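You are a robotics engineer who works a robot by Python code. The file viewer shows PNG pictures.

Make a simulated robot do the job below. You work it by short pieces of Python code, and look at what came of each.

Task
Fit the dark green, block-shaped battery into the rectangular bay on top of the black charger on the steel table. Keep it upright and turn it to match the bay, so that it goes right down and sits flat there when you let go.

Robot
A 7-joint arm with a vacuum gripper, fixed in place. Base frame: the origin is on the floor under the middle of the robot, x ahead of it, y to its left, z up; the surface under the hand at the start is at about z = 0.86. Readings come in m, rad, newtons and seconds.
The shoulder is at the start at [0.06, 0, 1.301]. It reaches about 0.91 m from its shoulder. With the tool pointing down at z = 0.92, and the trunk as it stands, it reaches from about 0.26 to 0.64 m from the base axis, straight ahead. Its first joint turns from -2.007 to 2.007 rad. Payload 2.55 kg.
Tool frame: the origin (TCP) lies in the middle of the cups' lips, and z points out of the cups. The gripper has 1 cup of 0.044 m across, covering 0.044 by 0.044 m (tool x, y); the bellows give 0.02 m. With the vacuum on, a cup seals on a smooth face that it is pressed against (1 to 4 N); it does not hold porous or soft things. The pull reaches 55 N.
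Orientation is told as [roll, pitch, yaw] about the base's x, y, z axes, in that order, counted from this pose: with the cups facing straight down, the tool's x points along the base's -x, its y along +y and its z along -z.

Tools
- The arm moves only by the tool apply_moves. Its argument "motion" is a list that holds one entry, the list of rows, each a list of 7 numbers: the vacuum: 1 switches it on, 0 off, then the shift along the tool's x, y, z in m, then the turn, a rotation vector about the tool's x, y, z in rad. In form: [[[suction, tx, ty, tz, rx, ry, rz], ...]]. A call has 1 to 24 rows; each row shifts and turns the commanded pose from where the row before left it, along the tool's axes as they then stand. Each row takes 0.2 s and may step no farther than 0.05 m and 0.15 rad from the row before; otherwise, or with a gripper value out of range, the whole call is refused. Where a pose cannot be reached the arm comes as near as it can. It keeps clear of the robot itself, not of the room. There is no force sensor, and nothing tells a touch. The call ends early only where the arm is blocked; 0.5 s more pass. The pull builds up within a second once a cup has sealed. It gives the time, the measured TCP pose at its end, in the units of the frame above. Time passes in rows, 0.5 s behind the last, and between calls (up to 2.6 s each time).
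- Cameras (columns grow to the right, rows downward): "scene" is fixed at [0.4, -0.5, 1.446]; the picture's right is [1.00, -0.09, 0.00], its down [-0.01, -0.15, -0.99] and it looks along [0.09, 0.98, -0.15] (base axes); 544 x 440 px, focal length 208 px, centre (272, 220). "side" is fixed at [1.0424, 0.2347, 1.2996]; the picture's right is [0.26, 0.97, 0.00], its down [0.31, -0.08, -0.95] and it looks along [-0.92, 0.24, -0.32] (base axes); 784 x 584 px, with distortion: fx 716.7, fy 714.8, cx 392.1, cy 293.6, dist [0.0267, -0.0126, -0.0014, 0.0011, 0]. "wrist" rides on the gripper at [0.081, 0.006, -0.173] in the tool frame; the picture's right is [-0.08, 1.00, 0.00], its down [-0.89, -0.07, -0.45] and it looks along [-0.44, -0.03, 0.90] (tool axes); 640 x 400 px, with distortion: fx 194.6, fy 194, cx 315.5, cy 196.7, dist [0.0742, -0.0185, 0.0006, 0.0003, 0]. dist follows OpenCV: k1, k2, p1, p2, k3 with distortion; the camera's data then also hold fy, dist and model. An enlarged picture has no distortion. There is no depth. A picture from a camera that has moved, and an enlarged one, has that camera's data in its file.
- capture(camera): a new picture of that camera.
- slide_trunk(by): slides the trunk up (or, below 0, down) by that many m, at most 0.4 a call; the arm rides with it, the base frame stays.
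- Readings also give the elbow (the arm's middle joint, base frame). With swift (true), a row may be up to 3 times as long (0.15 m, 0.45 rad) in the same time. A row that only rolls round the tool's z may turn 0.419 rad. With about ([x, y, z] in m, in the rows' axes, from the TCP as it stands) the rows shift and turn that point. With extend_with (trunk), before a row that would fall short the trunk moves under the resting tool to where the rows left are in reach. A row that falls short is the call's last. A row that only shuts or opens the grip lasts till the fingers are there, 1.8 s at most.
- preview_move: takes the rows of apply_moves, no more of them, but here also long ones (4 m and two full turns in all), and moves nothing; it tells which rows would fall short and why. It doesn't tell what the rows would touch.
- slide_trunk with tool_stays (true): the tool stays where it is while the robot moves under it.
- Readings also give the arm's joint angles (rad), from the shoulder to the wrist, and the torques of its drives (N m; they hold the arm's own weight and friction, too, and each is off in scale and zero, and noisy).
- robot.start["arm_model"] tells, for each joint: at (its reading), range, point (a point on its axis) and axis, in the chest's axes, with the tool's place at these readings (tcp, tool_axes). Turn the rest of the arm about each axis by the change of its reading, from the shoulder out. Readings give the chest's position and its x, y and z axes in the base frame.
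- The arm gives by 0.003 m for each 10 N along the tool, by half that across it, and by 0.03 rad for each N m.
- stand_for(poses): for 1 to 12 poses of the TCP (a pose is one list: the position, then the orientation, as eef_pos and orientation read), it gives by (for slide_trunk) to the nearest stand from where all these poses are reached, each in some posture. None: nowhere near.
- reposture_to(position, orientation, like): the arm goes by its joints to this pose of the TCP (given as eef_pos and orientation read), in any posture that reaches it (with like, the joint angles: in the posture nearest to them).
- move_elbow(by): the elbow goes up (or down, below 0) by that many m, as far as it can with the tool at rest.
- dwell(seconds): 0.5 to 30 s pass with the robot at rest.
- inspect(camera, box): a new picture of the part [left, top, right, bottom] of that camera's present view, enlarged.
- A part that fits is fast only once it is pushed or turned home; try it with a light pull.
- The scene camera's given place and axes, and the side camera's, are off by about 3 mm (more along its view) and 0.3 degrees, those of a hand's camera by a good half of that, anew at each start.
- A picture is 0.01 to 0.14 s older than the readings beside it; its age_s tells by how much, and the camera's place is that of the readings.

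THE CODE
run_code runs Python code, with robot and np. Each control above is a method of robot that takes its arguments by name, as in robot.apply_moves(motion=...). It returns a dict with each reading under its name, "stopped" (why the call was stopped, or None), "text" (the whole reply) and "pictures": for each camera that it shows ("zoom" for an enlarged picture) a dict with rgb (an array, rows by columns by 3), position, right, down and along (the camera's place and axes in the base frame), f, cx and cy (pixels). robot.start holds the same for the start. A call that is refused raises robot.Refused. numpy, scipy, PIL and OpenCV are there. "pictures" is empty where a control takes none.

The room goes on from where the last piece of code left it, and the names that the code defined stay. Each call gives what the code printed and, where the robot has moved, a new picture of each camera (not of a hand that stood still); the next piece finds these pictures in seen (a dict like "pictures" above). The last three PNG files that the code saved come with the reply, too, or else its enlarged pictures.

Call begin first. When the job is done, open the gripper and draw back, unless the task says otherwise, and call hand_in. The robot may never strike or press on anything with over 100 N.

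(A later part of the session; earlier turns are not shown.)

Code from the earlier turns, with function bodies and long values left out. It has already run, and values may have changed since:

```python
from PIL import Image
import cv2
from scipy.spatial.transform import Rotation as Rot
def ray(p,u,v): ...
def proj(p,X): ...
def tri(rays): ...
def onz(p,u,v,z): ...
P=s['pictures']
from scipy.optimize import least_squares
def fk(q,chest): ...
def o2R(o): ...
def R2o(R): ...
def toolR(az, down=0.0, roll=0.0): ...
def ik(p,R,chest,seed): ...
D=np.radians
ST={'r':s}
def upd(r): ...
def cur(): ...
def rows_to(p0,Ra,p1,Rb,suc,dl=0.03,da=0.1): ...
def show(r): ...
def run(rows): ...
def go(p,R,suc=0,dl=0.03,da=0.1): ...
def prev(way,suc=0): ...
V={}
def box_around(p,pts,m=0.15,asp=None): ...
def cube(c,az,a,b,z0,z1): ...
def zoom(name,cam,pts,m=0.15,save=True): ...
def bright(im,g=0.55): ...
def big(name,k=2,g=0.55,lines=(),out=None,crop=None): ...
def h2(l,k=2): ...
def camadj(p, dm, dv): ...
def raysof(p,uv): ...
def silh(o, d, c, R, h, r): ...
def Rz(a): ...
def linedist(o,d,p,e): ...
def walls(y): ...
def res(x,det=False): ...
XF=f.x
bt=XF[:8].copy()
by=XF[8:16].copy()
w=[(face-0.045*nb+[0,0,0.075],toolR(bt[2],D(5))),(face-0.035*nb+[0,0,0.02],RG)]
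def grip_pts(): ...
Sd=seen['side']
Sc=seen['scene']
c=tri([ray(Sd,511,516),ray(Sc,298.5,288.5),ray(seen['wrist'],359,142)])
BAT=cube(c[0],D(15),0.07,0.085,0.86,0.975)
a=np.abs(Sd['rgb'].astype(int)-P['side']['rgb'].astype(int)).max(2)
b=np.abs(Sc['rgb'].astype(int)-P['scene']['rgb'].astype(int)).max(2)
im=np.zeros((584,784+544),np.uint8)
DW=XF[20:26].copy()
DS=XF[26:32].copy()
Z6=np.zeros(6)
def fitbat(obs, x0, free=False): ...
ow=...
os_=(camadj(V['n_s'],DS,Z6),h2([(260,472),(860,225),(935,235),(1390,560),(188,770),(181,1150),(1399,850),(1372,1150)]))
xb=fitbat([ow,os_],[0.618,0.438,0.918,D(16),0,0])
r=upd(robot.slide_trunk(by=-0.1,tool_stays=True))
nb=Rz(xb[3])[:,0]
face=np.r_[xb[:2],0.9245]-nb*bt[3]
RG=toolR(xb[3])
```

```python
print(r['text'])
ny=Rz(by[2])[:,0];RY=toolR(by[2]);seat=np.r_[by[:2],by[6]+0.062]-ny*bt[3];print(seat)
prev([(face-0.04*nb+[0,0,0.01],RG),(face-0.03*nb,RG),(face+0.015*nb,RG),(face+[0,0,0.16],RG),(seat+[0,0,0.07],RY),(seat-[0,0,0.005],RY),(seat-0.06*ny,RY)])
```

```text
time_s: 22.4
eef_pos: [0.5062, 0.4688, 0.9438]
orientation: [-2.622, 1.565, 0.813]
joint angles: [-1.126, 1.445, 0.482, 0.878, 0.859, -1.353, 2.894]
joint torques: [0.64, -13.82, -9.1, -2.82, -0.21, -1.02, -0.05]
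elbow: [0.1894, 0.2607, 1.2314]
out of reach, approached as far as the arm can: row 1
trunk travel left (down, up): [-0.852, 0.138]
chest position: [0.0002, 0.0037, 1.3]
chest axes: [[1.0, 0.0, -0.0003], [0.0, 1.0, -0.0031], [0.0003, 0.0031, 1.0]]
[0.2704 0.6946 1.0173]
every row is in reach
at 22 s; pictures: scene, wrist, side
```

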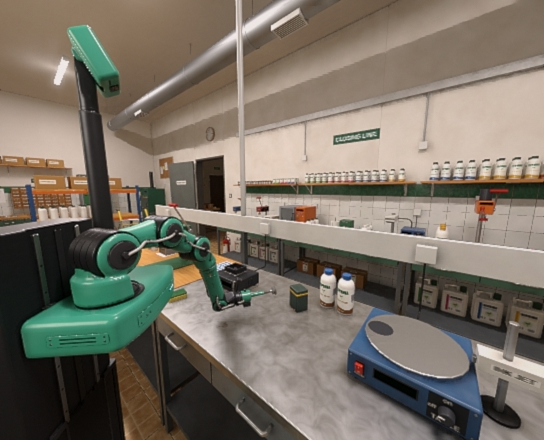

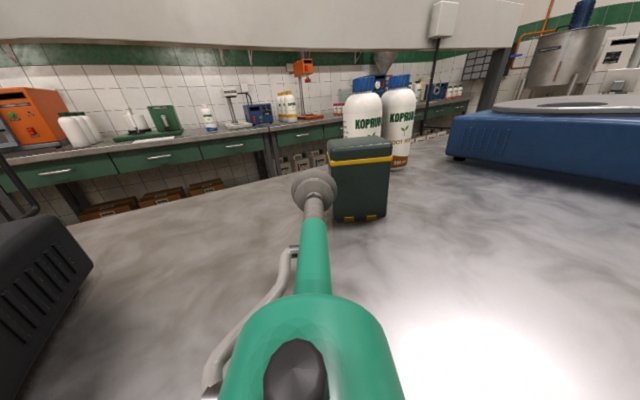

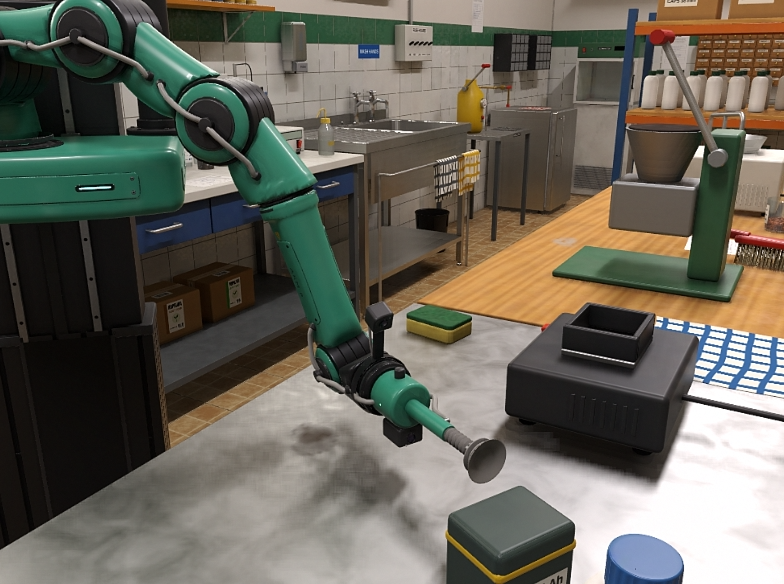

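```python
go(face-0.06*nb+[0,0,0.02],RG,dl=0.015)
r=go(face-0.035*nb+[0,0,0.002],RG,dl=0.008);print(r['text'])
BAT=cube(xb,xb[3],0.066,0.08,0.86,0.975)
zoom('n_w','wrist',BAT,save=False);big('n_w',lines=[(BAT[:4],(255,0,0)),(BAT[4:],(255,0,0))])
zoom('g_c','scene',np.r_[grip_pts(),BAT],0.05);zoom('g_s','side',np.r_[grip_pts(),BAT],0);
```

```text
t 23.7 pos [0.5326 0.4116 0.9462] az 17.96 down 0.01 roll 0.05 q [-0.993, 1.335, 0.593, 1.004, 0.689, -1.408, 3.011] tau [0.27, -12.76, -8.87, -2.44, -0.07, -0.92, -0.1] chest 1.3 stopped None
t 24.8 pos [0.5539 0.4206 0.9263] az 17.74 down -0.10 roll -0.02 q [-0.958, 1.468, 0.518, 0.873, 0.665, -1.349, 2.971] tau [0.58, -13.84, -8.48, -2.15, -0.23, -0.97, -0.01] chest 1.3 stopped None
time_s: 24.8
eef_pos: [0.5539, 0.4206, 0.9263]
orientation: [2.933, 1.569, 0.101]
joint angles: [-0.958, 1.468, 0.518, 0.873, 0.665, -1.349, 2.971]
joint torques: [0.58, -13.84, -8.48, -2.15, -0.23, -0.97, -0.01]
elbow: [0.2224, 0.2289, 1.2191]
joints allow a turn about the tool's z of: [0.0, -5.934]
trunk travel left (down, up): [-0.852, 0.138]
chest position: [0.0007, 0.0035, 1.3]
chest axes: [[1.0, 0.0, -0.0007], [0.0, 1.0, -0.0029], [0.0007, 0.0029, 1.0]]
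at 25 s; pictures: scene, wrist, side, n_w_b.png, g_c.png, g_s.png
```

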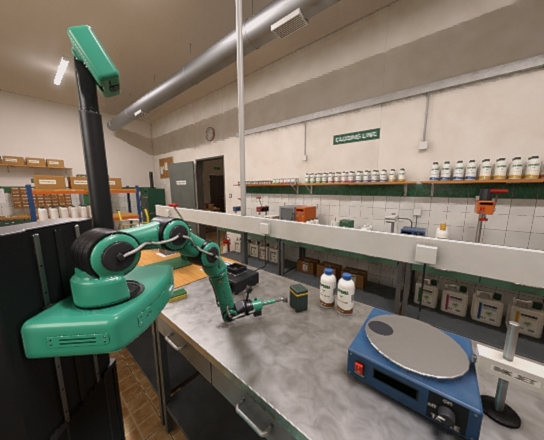

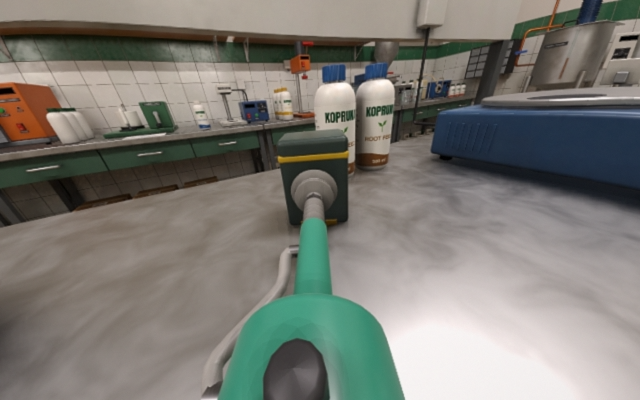

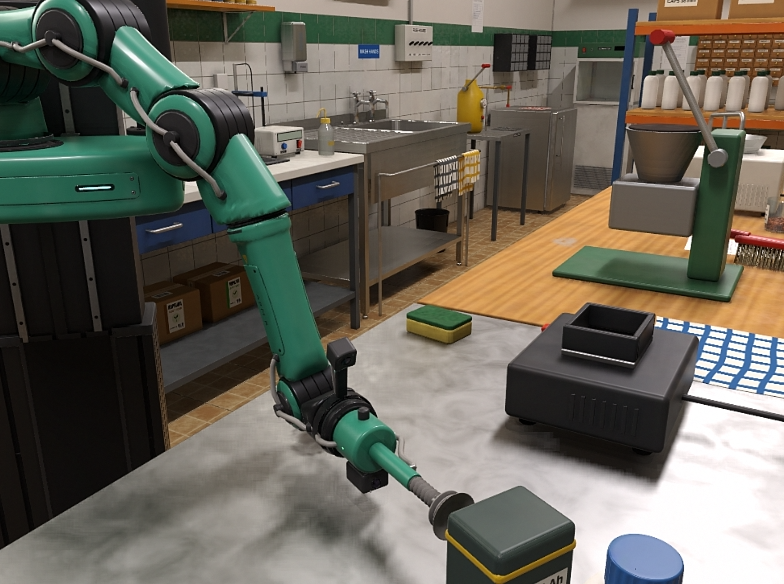

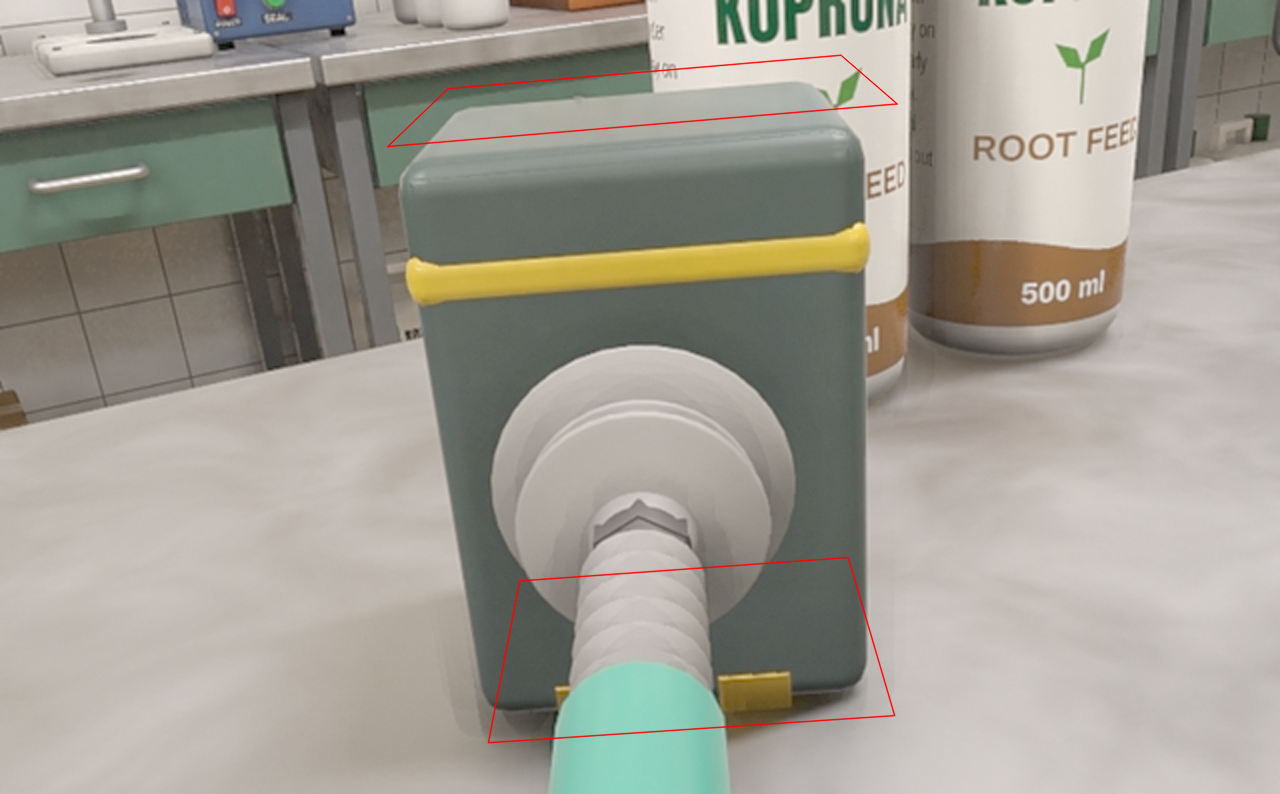

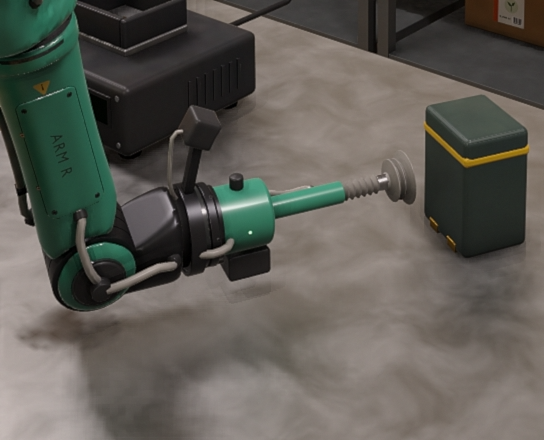

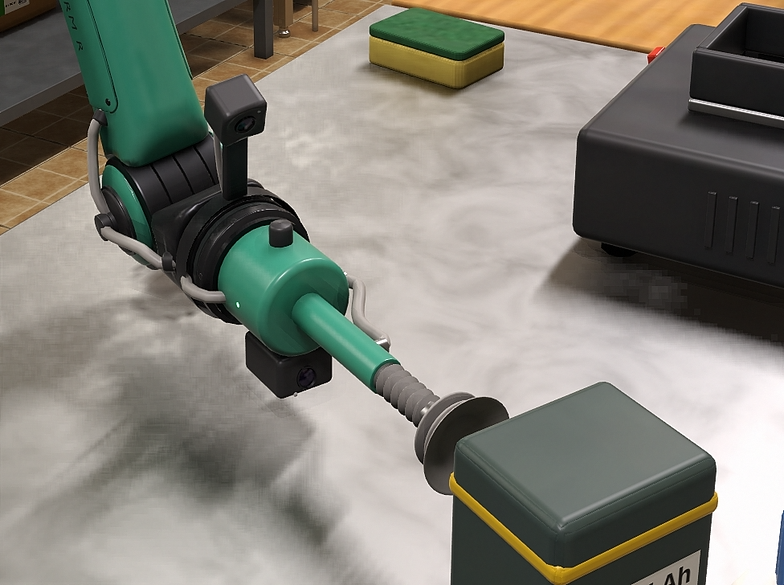

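```python
cw=camadj(V['n_w'],DW,Z6)
p,R=cur()
o,d=raysof(cw,h2([(640,345),(492,478),(795,478),(535,386),(750,388)]))
for di in d:
    X=o+di*((p-o)@R[:,2])/(di@R[:,2]);l=R.T@(X-p);print('rim',l,np.hypot(*l[:2]))
ow=(cw,h2([(480,108),(790,82),(425,310),(482,680),(865,280),(867,660),(520,711),(830,691),(415,160),(850,125)]))
x2=fitbat([ow],xb)
o,d=raysof(cw,h2([(640,287)]));print('band',o+d[0]*((face-o)@nb)/(d[0]@nb))
ROLL=-0.1
RG=toolR(xb[3],0,ROLL);RY=toolR(by[2],0,ROLL)
face[2]=0.9235
r=go(face-0.008*nb,RG,dl=0.006)
zoom('n_w','wrist',BAT,save=False);big('n_w')
zoom('g_c','scene',BAT,0.8);
```

```text
rim [0.0245 0.0013 0.    ] 0.024578496346749926
rim [ 0.006 -0.022  0.   ] 0.022778205146642423
rim [ 0.0025  0.0222 -0.    ] 0.022315303378360848
rim [ 0.0197 -0.014  -0.    ] 0.024156579277902192
rim [ 0.017   0.0162 -0.    ] 0.02350856688737943
fit [0.6223 0.4414 0.9161] az,roll,pitch [17.4098  0.0001  0.0002] max res mm 1.0256727203572735 sd [0.0004 0.0003 0.0002 0.0117 0.0001 0.0001]
band [0.5889 0.431  0.9487]
t 26.4 pos [0.5824 0.4276 0.9232] az 18.31 down 0.02 roll -5.60 q [-0.913, 1.541, 0.45, 0.794, 0.625, -1.279, 2.841] tau [0.45, -14.22, -8.88, -2.87, -0.19, -1.07, -0.03] chest 1.3 stopped None
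at 26 s; pictures: scene, wrist, side, n_w_b.png, g_c.png
```

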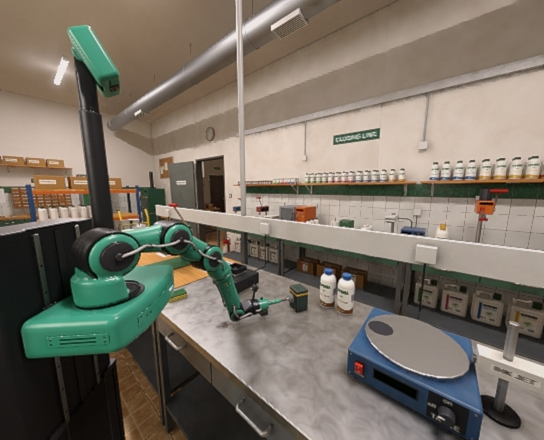

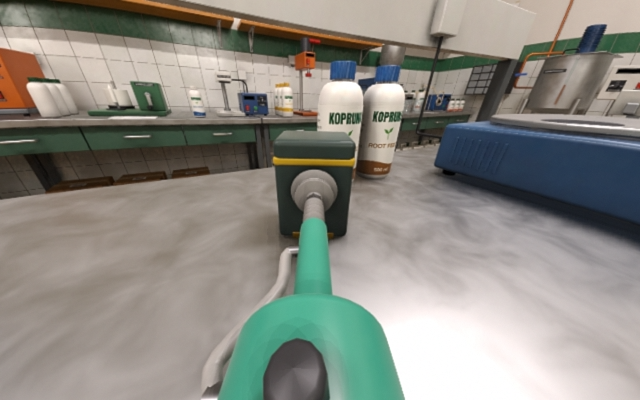

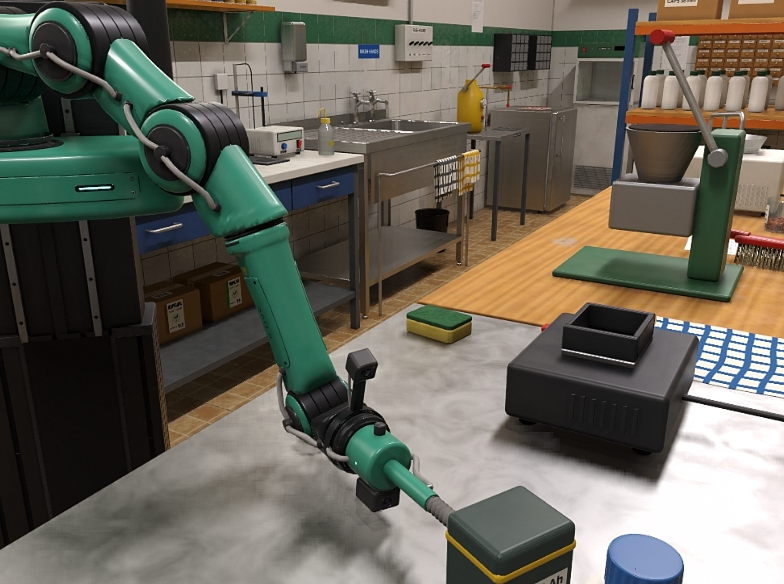

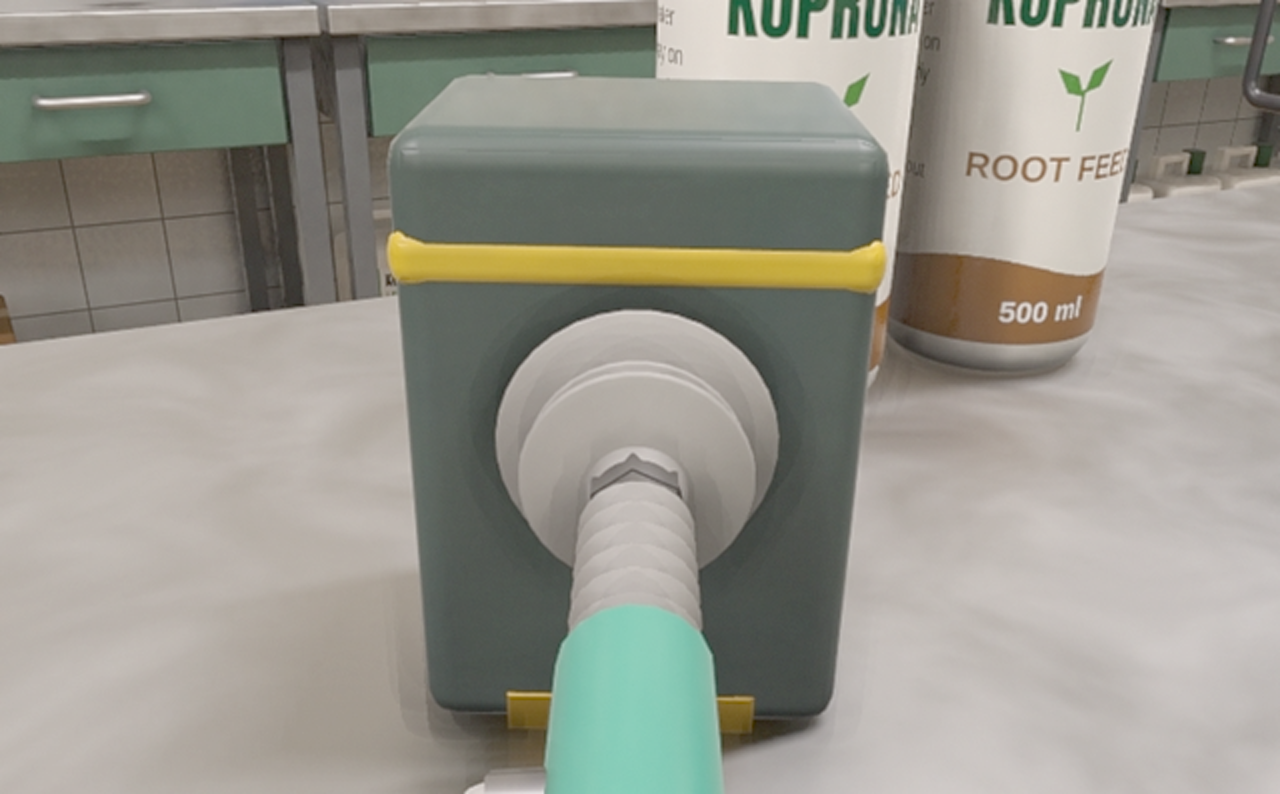

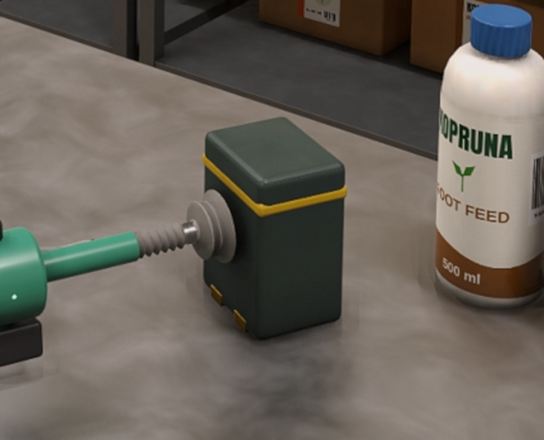

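```python
def shift(dv,suc,n,rot=None,hold=0):
    p,R=cur();l=R.T@np.array(dv,float)/n
    rv=np.zeros(3) if rot is None else R.T@np.array(rot,float)/n
    return run([[suc]+list(map(float,l))+list(map(float,rv))]*n+[[suc,0,0,0,0,0,0]]*hold)
shift([0,0,-0.002],0,1)
pre_s=robot.capture(camera='side')['pictures']['side']
r=shift(0.013*nb,1,9,hold=5);print(r['text'])
zoom('n_w','wrist',BAT,save=False);big('n_w')
zoom('g_c','scene',BAT,0.8);
post_s=robot.capture(camera='side')['pictures']['side']
Image.fromarray(cv2.resize(np.dstack([pre_s['rgb'][440:,400:620,1],post_s['rgb'][440:,400:620,1],post_s['rgb'][440:,400:620,1]]),None,fx=4,fy=4)).save('d.png')
```

```text
t 26.9 pos [0.5824 0.4269 0.9204] az 18.43 down 0.00 roll -5.55 q [-0.915, 1.55, 0.447, 0.787, 0.627, -1.278, 2.84] tau [0.91, -14.23, -9.32, -3.08, -0.2, -0.9, -0.06] chest 1.3 stopped None
t 30.5 pos [0.5924 0.4305 0.9222] az 18.20 down -0.08 roll -5.60 q [-0.89, 1.614, 0.393, 0.717, 0.616, -1.22, 2.812] tau [12.27, -28.51, -28.62, -19.98, -0.26, -0.94, -0.1] chest 1.3 stopped None
time_s: 30.5
eef_pos: [0.5924, 0.4305, 0.9222]
orientation: [1.585, 1.473, -1.239]
joint angles: [-0.89, 1.614, 0.393, 0.717, 0.616, -1.22, 2.812]
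joint torques: [12.27, -28.51, -28.62, -19.98, -0.26, -0.94, -0.1]
elbow: [0.2383, 0.2222, 1.1932]
joints allow a turn about the tool's z of: [0.175, -5.76]
trunk travel left (down, up): [-0.852, 0.138]
chest position: [-0.0062, 0.0008, 1.3]
chest axes: [[1.0, 0.0, 0.0058], [0.0, 1.0, -0.0006], [-0.0058, 0.0006, 1.0]]
at 31 s; pictures: scene, wrist, side, n_w_b.png, g_c.png, d.png
```

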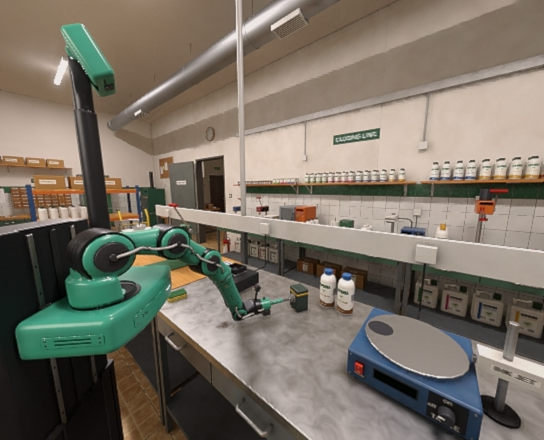

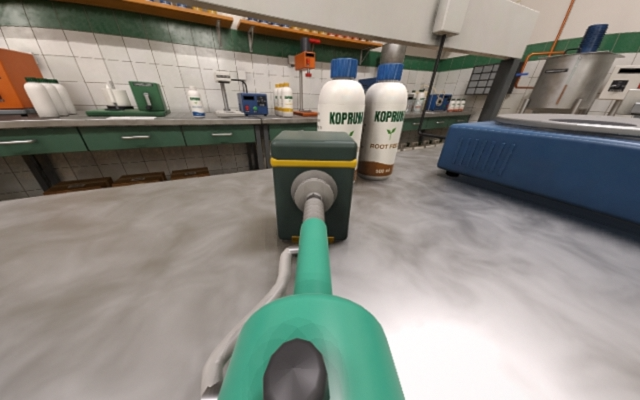

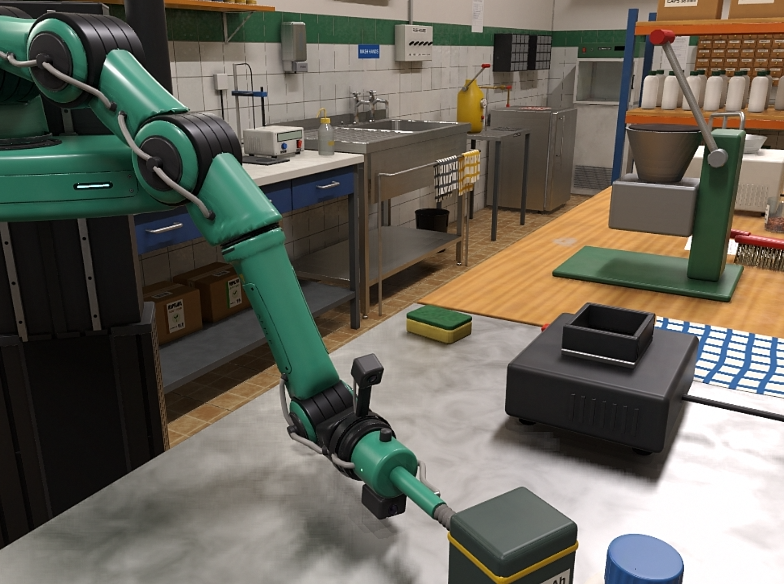

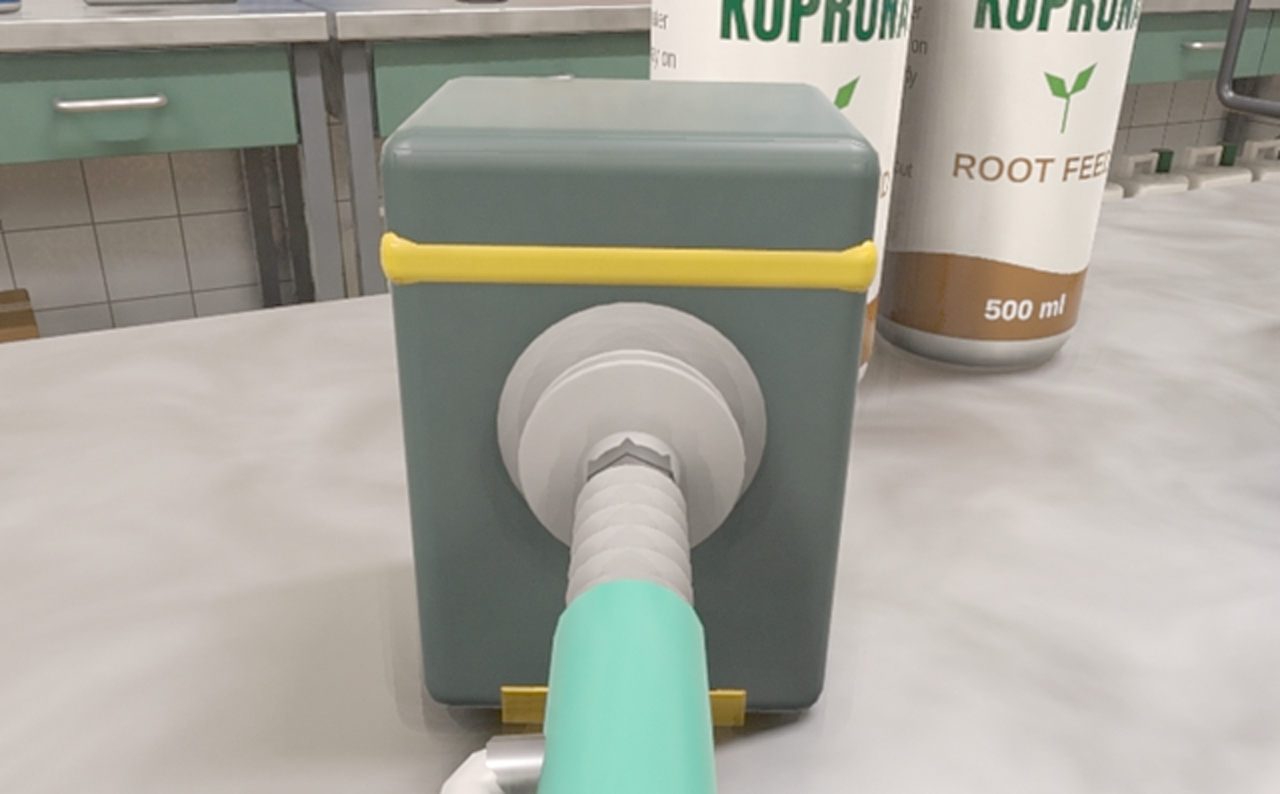

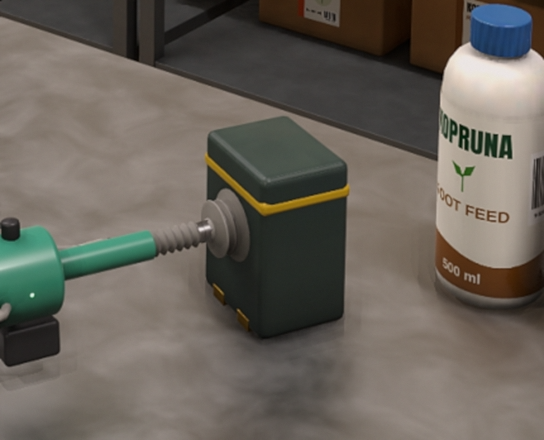

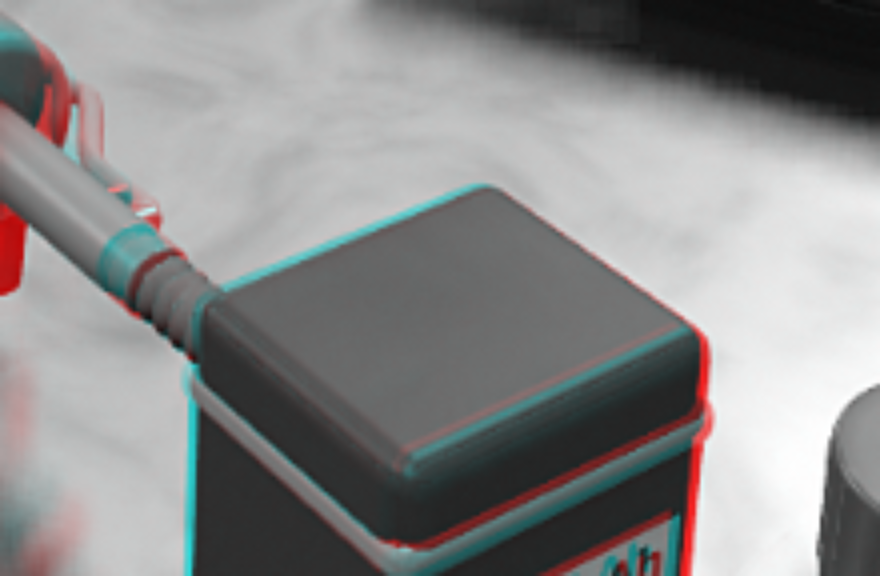

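```python
def jac(r,pt=None):
    q=np.array(r['joint angles']);ch=np.array(r['chest position'])
    p,R,pts=fk(q,ch);J=[]
    for i in range(7):
        dq=q.copy();dq[i]+=1e-5;p2,R2,_=fk(dq,ch)
        J.append(np.r_[(p2-p)/1e-5,Rot.from_matrix(R2@R.T).as_rotvec()/1e-5])
    return np.array(J),p,pts
J,p,pts=jac(ST['r']);print(pts)
dt=np.array(ST['r']['joint torques'])-np.array([0.7,-14.4,-9.2,-3.0,-0.2,-0.97,-0.05]);print(dt)
for nm,x,nj in (('tcp',p,7),('wrist',pts[5],4),('fore 0.75',pts[4]*.25+pts[5]*.75,4),('fore mid',(pts[4]+pts[5])/2,4),('fore top',pts[4],4)):
    Jv=J[:nj,:3]+np.cross(J[:nj,3:],x-p)
    F,*_=np.linalg.lstsq(Jv,-dt[:nj],rcond=None);print(nm,F,Jv@F+dt[:nj])
zoom('g_c','scene',np.r_[grip_pts(),BAT],0.15);zoom('g_s','side',np.r_[grip_pts(),BAT],0.1);
r=robot.inspect(camera='scene',box=[20,200,260,380]); Image.fromarray(r['pictures']['zoom']['rgb']).save('a.png');print(r['text'])
```

```text
[[ 0.0536 -0.0012  1.2002]
 [ 0.0536 -0.0014  1.3002]
 [ 0.1523  0.1204  1.2937]
 [ 0.2322  0.2194  1.1952]
 [ 0.2787  0.2768  1.1173]
 [ 0.3336  0.3448  0.9208]
 [ 0.4002  0.3666  0.9206]]
[ 11.57 -14.11 -19.42 -16.98  -0.06   0.03  -0.05]
tcp [-57.9185 -24.0475   4.7809] [-0.3917  3.6335 -1.2897 -3.6756  0.8713 -1.5073 -0.05  ]
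wrist [-73.3398 -49.2586  40.5355] [-0.     -0.117   0.3755 -0.3485]
fore 0.75 [-83.8611 -60.1259  44.904 ] [-0.     -0.2505  0.8287 -0.8238]
fore mid [-98.6914 -76.085   50.8119] [-0.     -0.4159  1.4481 -1.5939]
fore top [-153.9605 -138.7717   66.9446] [-0.     -0.5969  3.2529 -5.9614]
2.27 times; it has an f, cx and cy of its own
at 31 s; pictures: g_c.png, g_s.png, a.png
```

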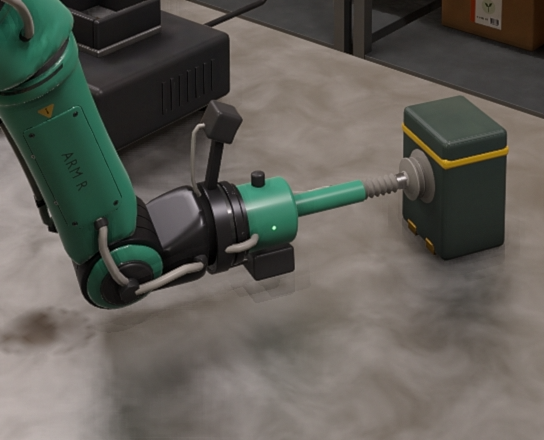

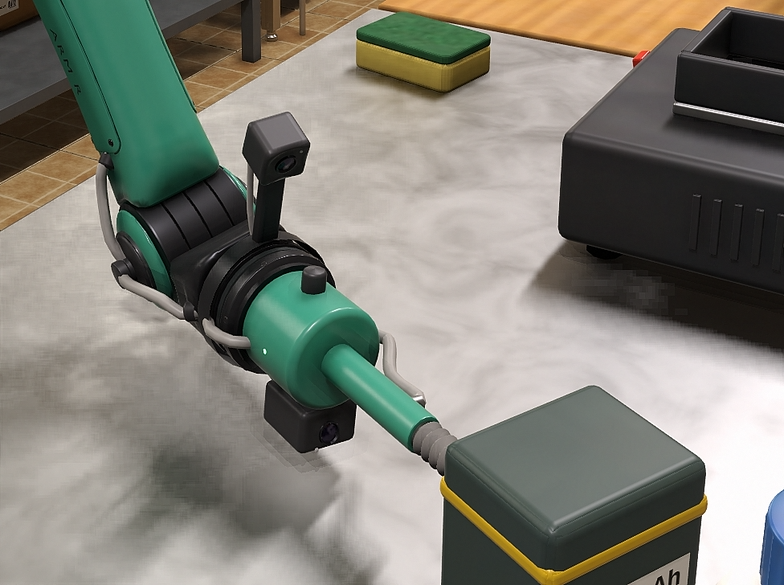

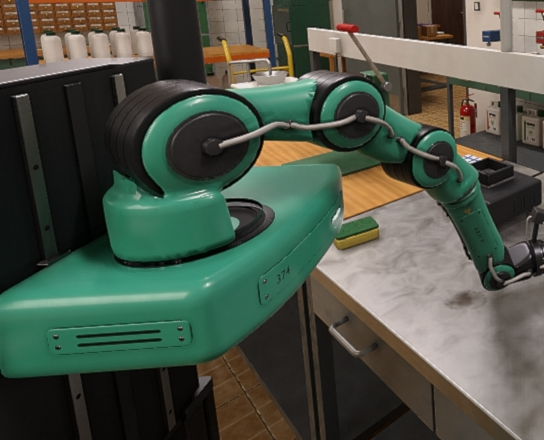

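```python
x=pts[5]-[0,0,0.06];Jv=J[:4,:3]+np.cross(J[:4,3:],x-p);F,*_=np.linalg.lstsq(Jv,-dt[:4],rcond=None);print('at table',F,np.linalg.norm(F),Jv@F+dt[:4])
p,R=cur()
def row(dv,suc=1): return [suc]+list(map(float,R.T@np.array(dv,float)))+[0,0,0]
r=run([row(-0.003*nb+[0,0,0.003]),row(-0.002*nb+[0,0,0.004]),row([0,0,0.004]),row([0,0,0.005])]);print(r['text'])
zoom('n_w','wrist',BAT,0.3,save=False);big('n_w')
zoom('g_c','scene',BAT,0.8);
```

```text
at table [-63.1834 -36.6934  35.6085] 81.28042531754413 [ 0.      0.0445 -0.1303  0.1103]
t 31.8 pos [0.5893 0.4301 0.936 ] az 18.18 down 0.38 roll -5.65 q [-0.897, 1.517, 0.443, 0.798, 0.618, -1.239, 2.826] tau [11.87, -30.44, -31.03, -22.08, -0.46, -3.22, -0.06] chest 1.2995 stopped None
time_s: 31.8
eef_pos: [0.5893, 0.4301, 0.936]
orientation: [1.504, 1.472, -1.32]
joint angles: [-0.897, 1.517, 0.443, 0.798, 0.618, -1.239, 2.826]
joint torques: [11.87, -30.44, -31.03, -22.08, -0.46, -3.22, -0.06]
elbow: [0.2387, 0.2289, 1.2144]
joints allow a turn about the tool's z of: [0.175, -5.76]
trunk travel left (down, up): [-0.852, 0.138]
chest position: [-0.0069, 0.0019, 1.2995]
chest axes: [[1.0, 0.0, 0.0051], [0.0, 1.0, -0.0011], [-0.0051, 0.0011, 1.0]]
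at 32 s; pictures: scene, wrist, side, n_w_b.png, g_c.png
```

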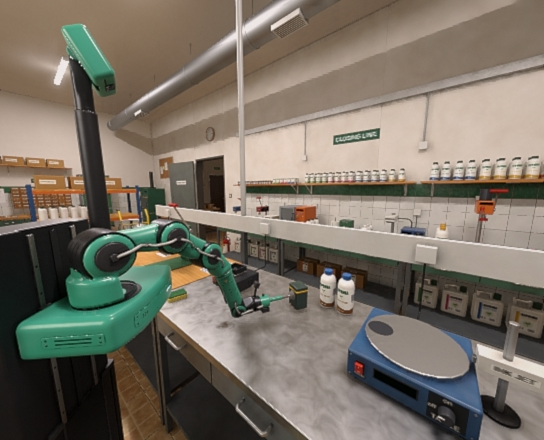

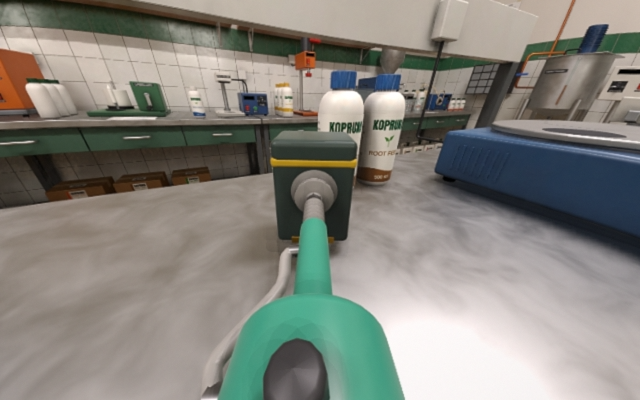

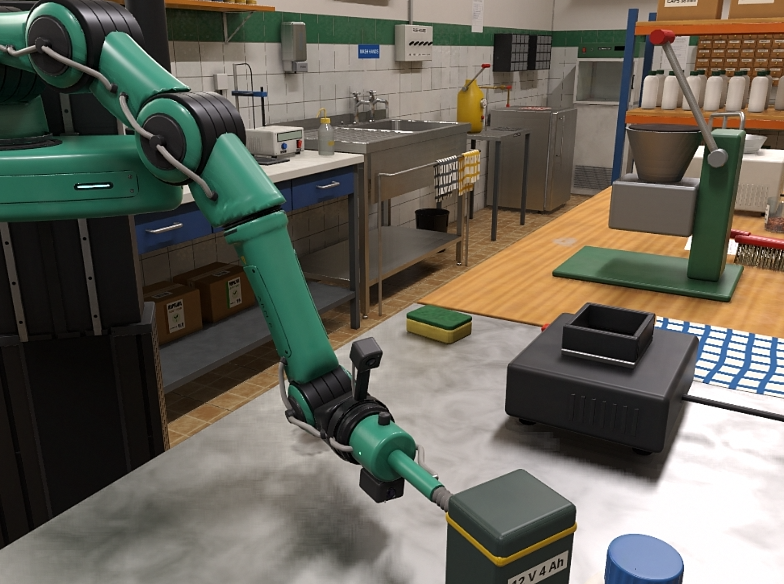

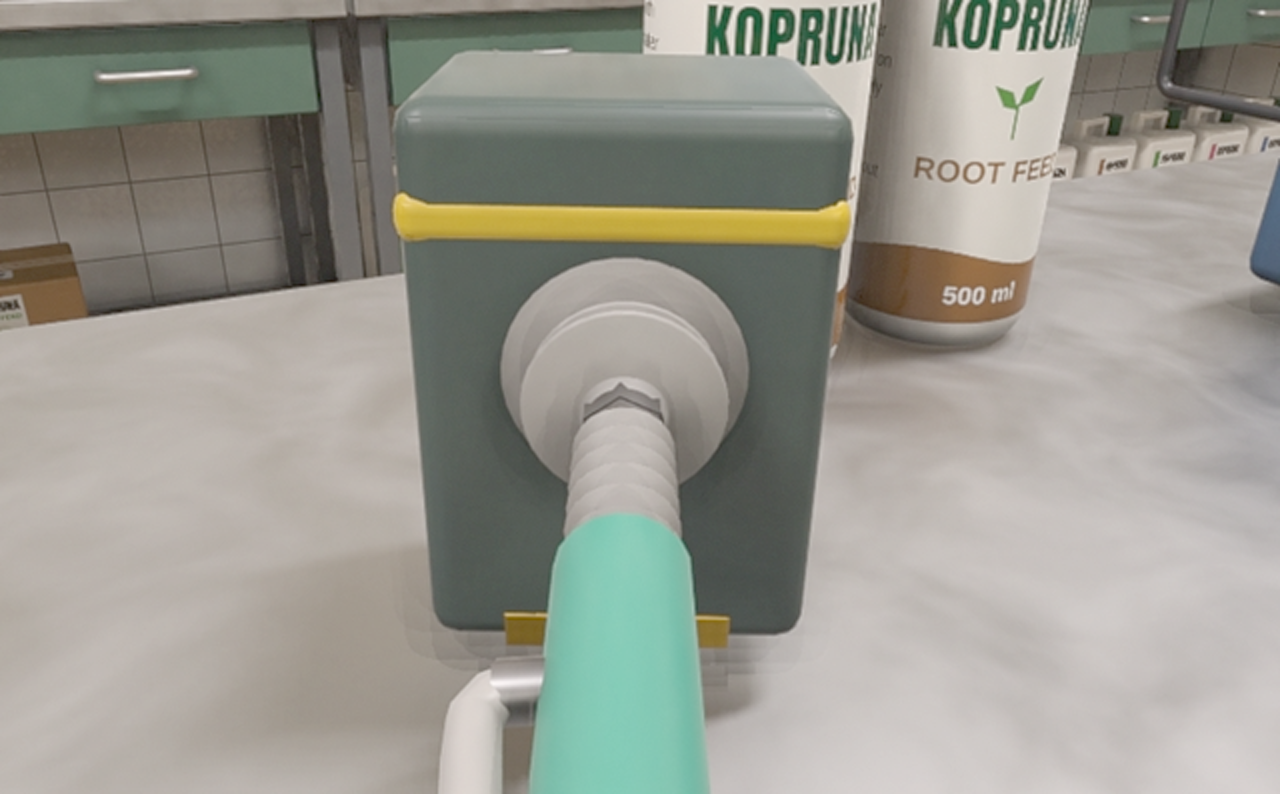

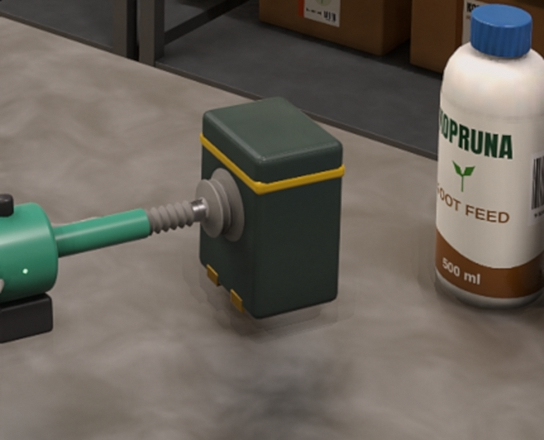

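```python
p,R=cur()
r=go([p[0]-0.01,p[1],1.085],RG,suc=1,dl=0.012)
def held_box(m=0.004):
    p,R=cur();z=R[:,2];c=p+z*0.03;return cube(c,np.arctan2(z[1],z[0]),0.064+m,0.078+m,p[2]-0.063,p[2]+0.05)
zoom('h_w','wrist',held_box(),0.15,save=False);big('h_w')
zoom('h_s','side',held_box(),0.15,save=False);big('h_s')
zoom('h_c','scene',held_box(),0.5,save=False);big('h_c')
```

```text
t 34.9 pos [0.579  0.4299 1.0854] az 17.91 down -0.02 roll -5.83 q [-0.916, 0.935, 0.6, 1.223, 0.639, -1.253, 2.819] tau [11.62, -24.06, -28.53, -21.83, -0.33, -3.1, -0.07] chest 1.3007 stopped None
at 35 s; pictures: scene, wrist, side, h_w_b.png, h_s_b.png, h_c_b.png
```

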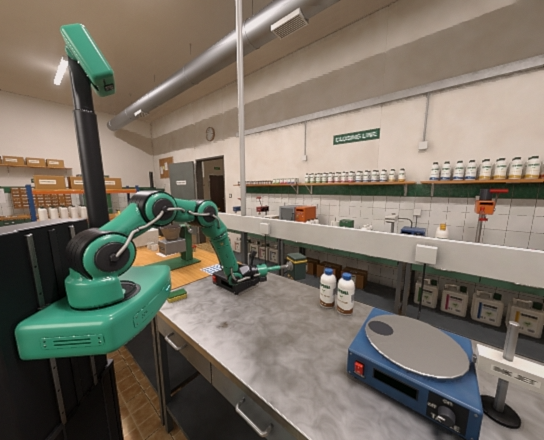

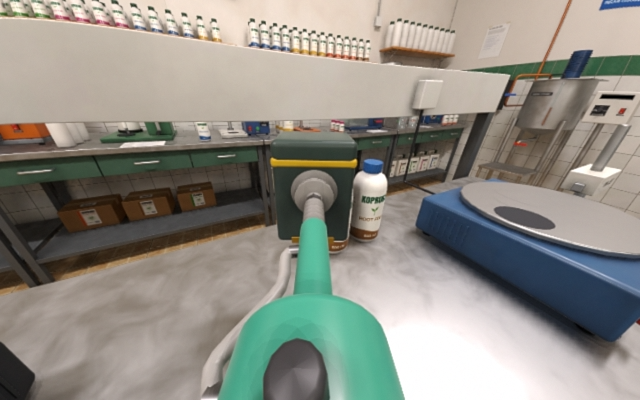

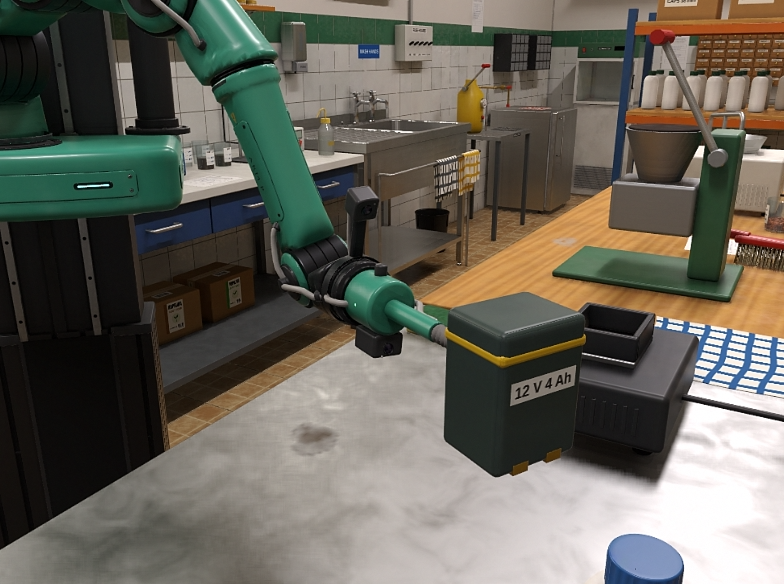

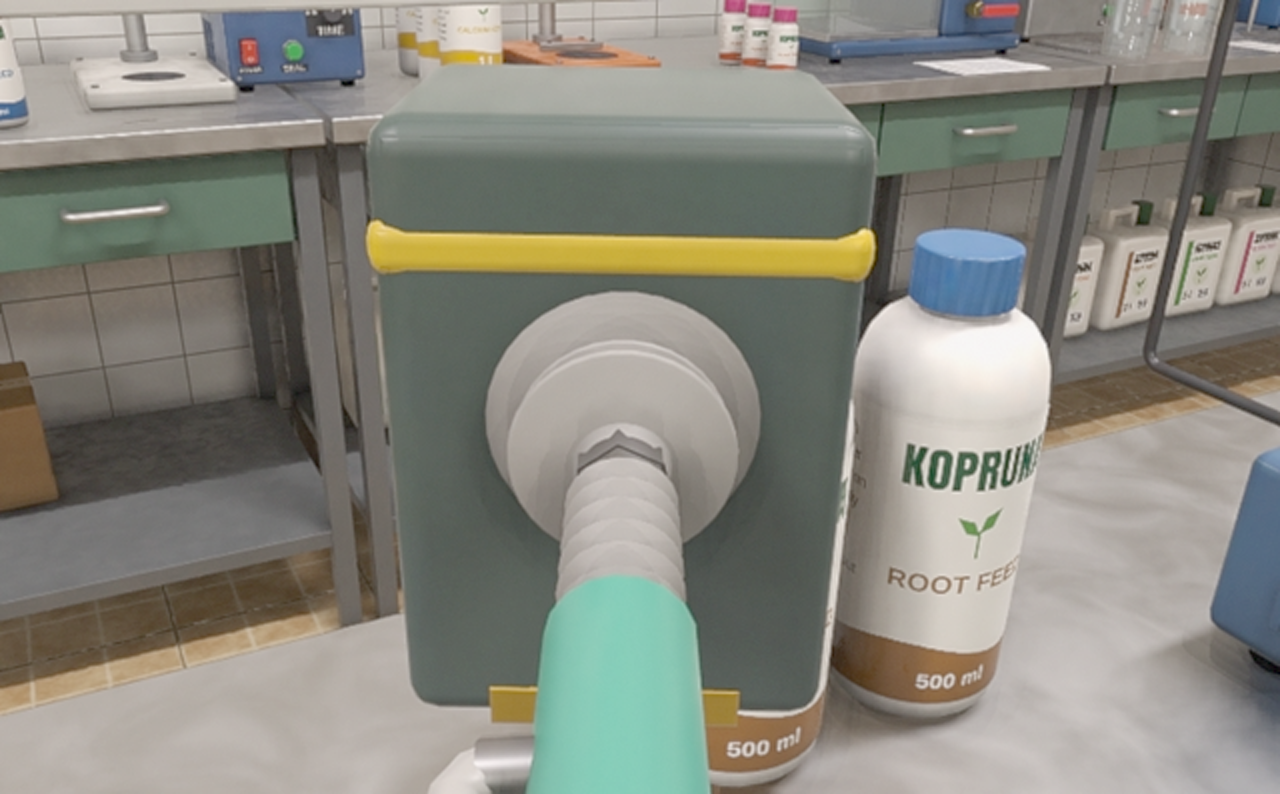

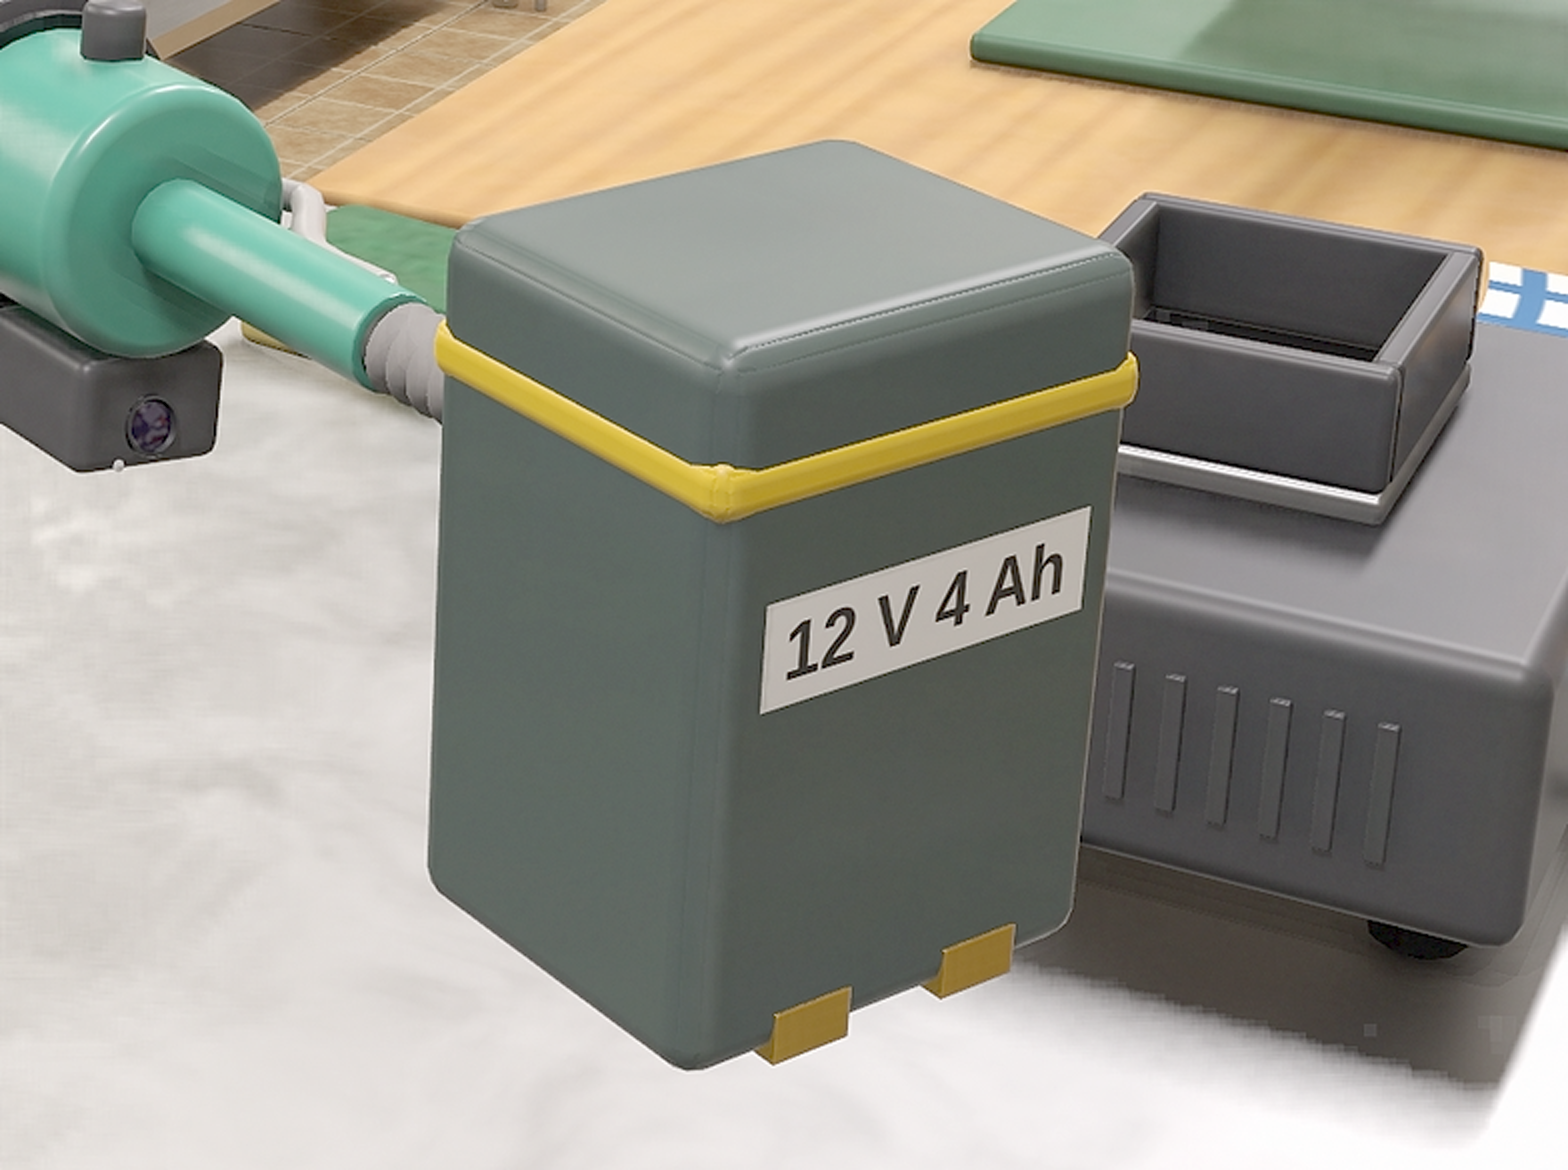

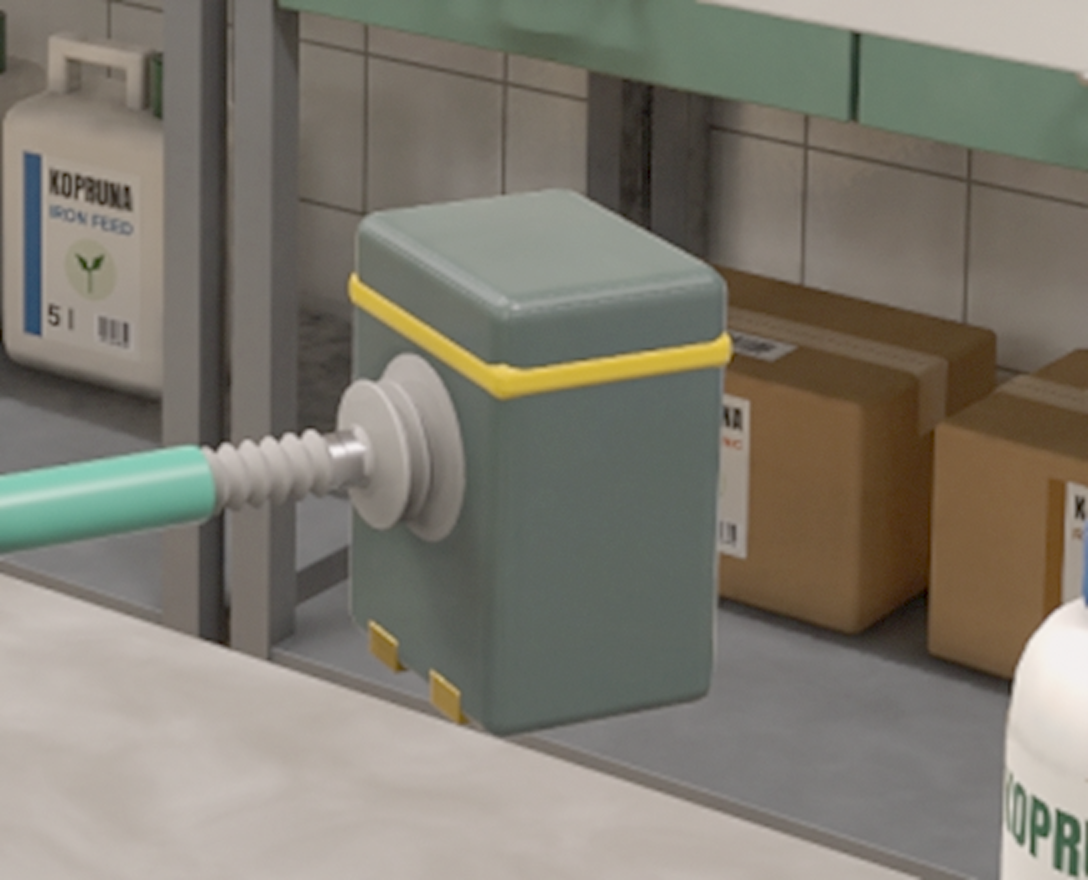

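```python
ow=(camadj(V['h_w'],DW,Z6),h2([(450,65),(785,71),(378,290),(409,680),(862,295),(819,685),(450,705),(780,711),(400,102),(845,110)]))
os_=(camadj(V['h_s'],DS,Z6),h2([(485,216),(810,141),(860,144),(1110,243),(443,390),(429,860),(1118,420),(1074,900),(445,896),(675,1064),(725,1064),(890,999),(1045,938)]))
p,R=cur()
xh=fitbat([ow,os_],np.r_[p+R[:,2]*0.032-[0,0,0.006],D(18),0,0],free=True)
fitbat([os_],xh,free=True)
Rb=Rz(xh[3])@Rot.from_rotvec([xh[4],xh[5],0]).as_matrix()
print('centre from TCP in battery axes',Rb.T@(xh[:3]-p))
OFF=R.T@(xh[:3]-p);REL=R.T@Rb
def tcp_for(c,az):
    Rt=Rz(az)@REL.T;return np.array(c)-Rt@OFF,Rt
H=(bt[6]-bt[5])/2
pt,Rt=tcp_for([by[0],by[1],by[7]+H+0.035],by[2]);print(pt)
prev([(pt,Rt),(pt-[0,0,0.07],Rt)],1)
```

```text
fit [0.6078 0.4406 1.0793] az,roll,pitch [18.0491 -0.0807  0.1233] max res mm 0.7255623179845787 sd [0.0002 0.0001 0.0001 0.006  0.0029 0.0048]
fit [0.6054 0.4417 1.0778] az,roll,pitch [17.8926  0.0754  0.1335] max res mm 0.22649687163977217 sd [0.0006 0.0003 0.0003 0.0084 0.0054 0.0062]
centre from TCP in battery axes [ 0.0307  0.0012 -0.006 ]
[0.2723 0.6947 1.0832]
every row is in reach
at 35 s; pictures: scene, wrist, side
```

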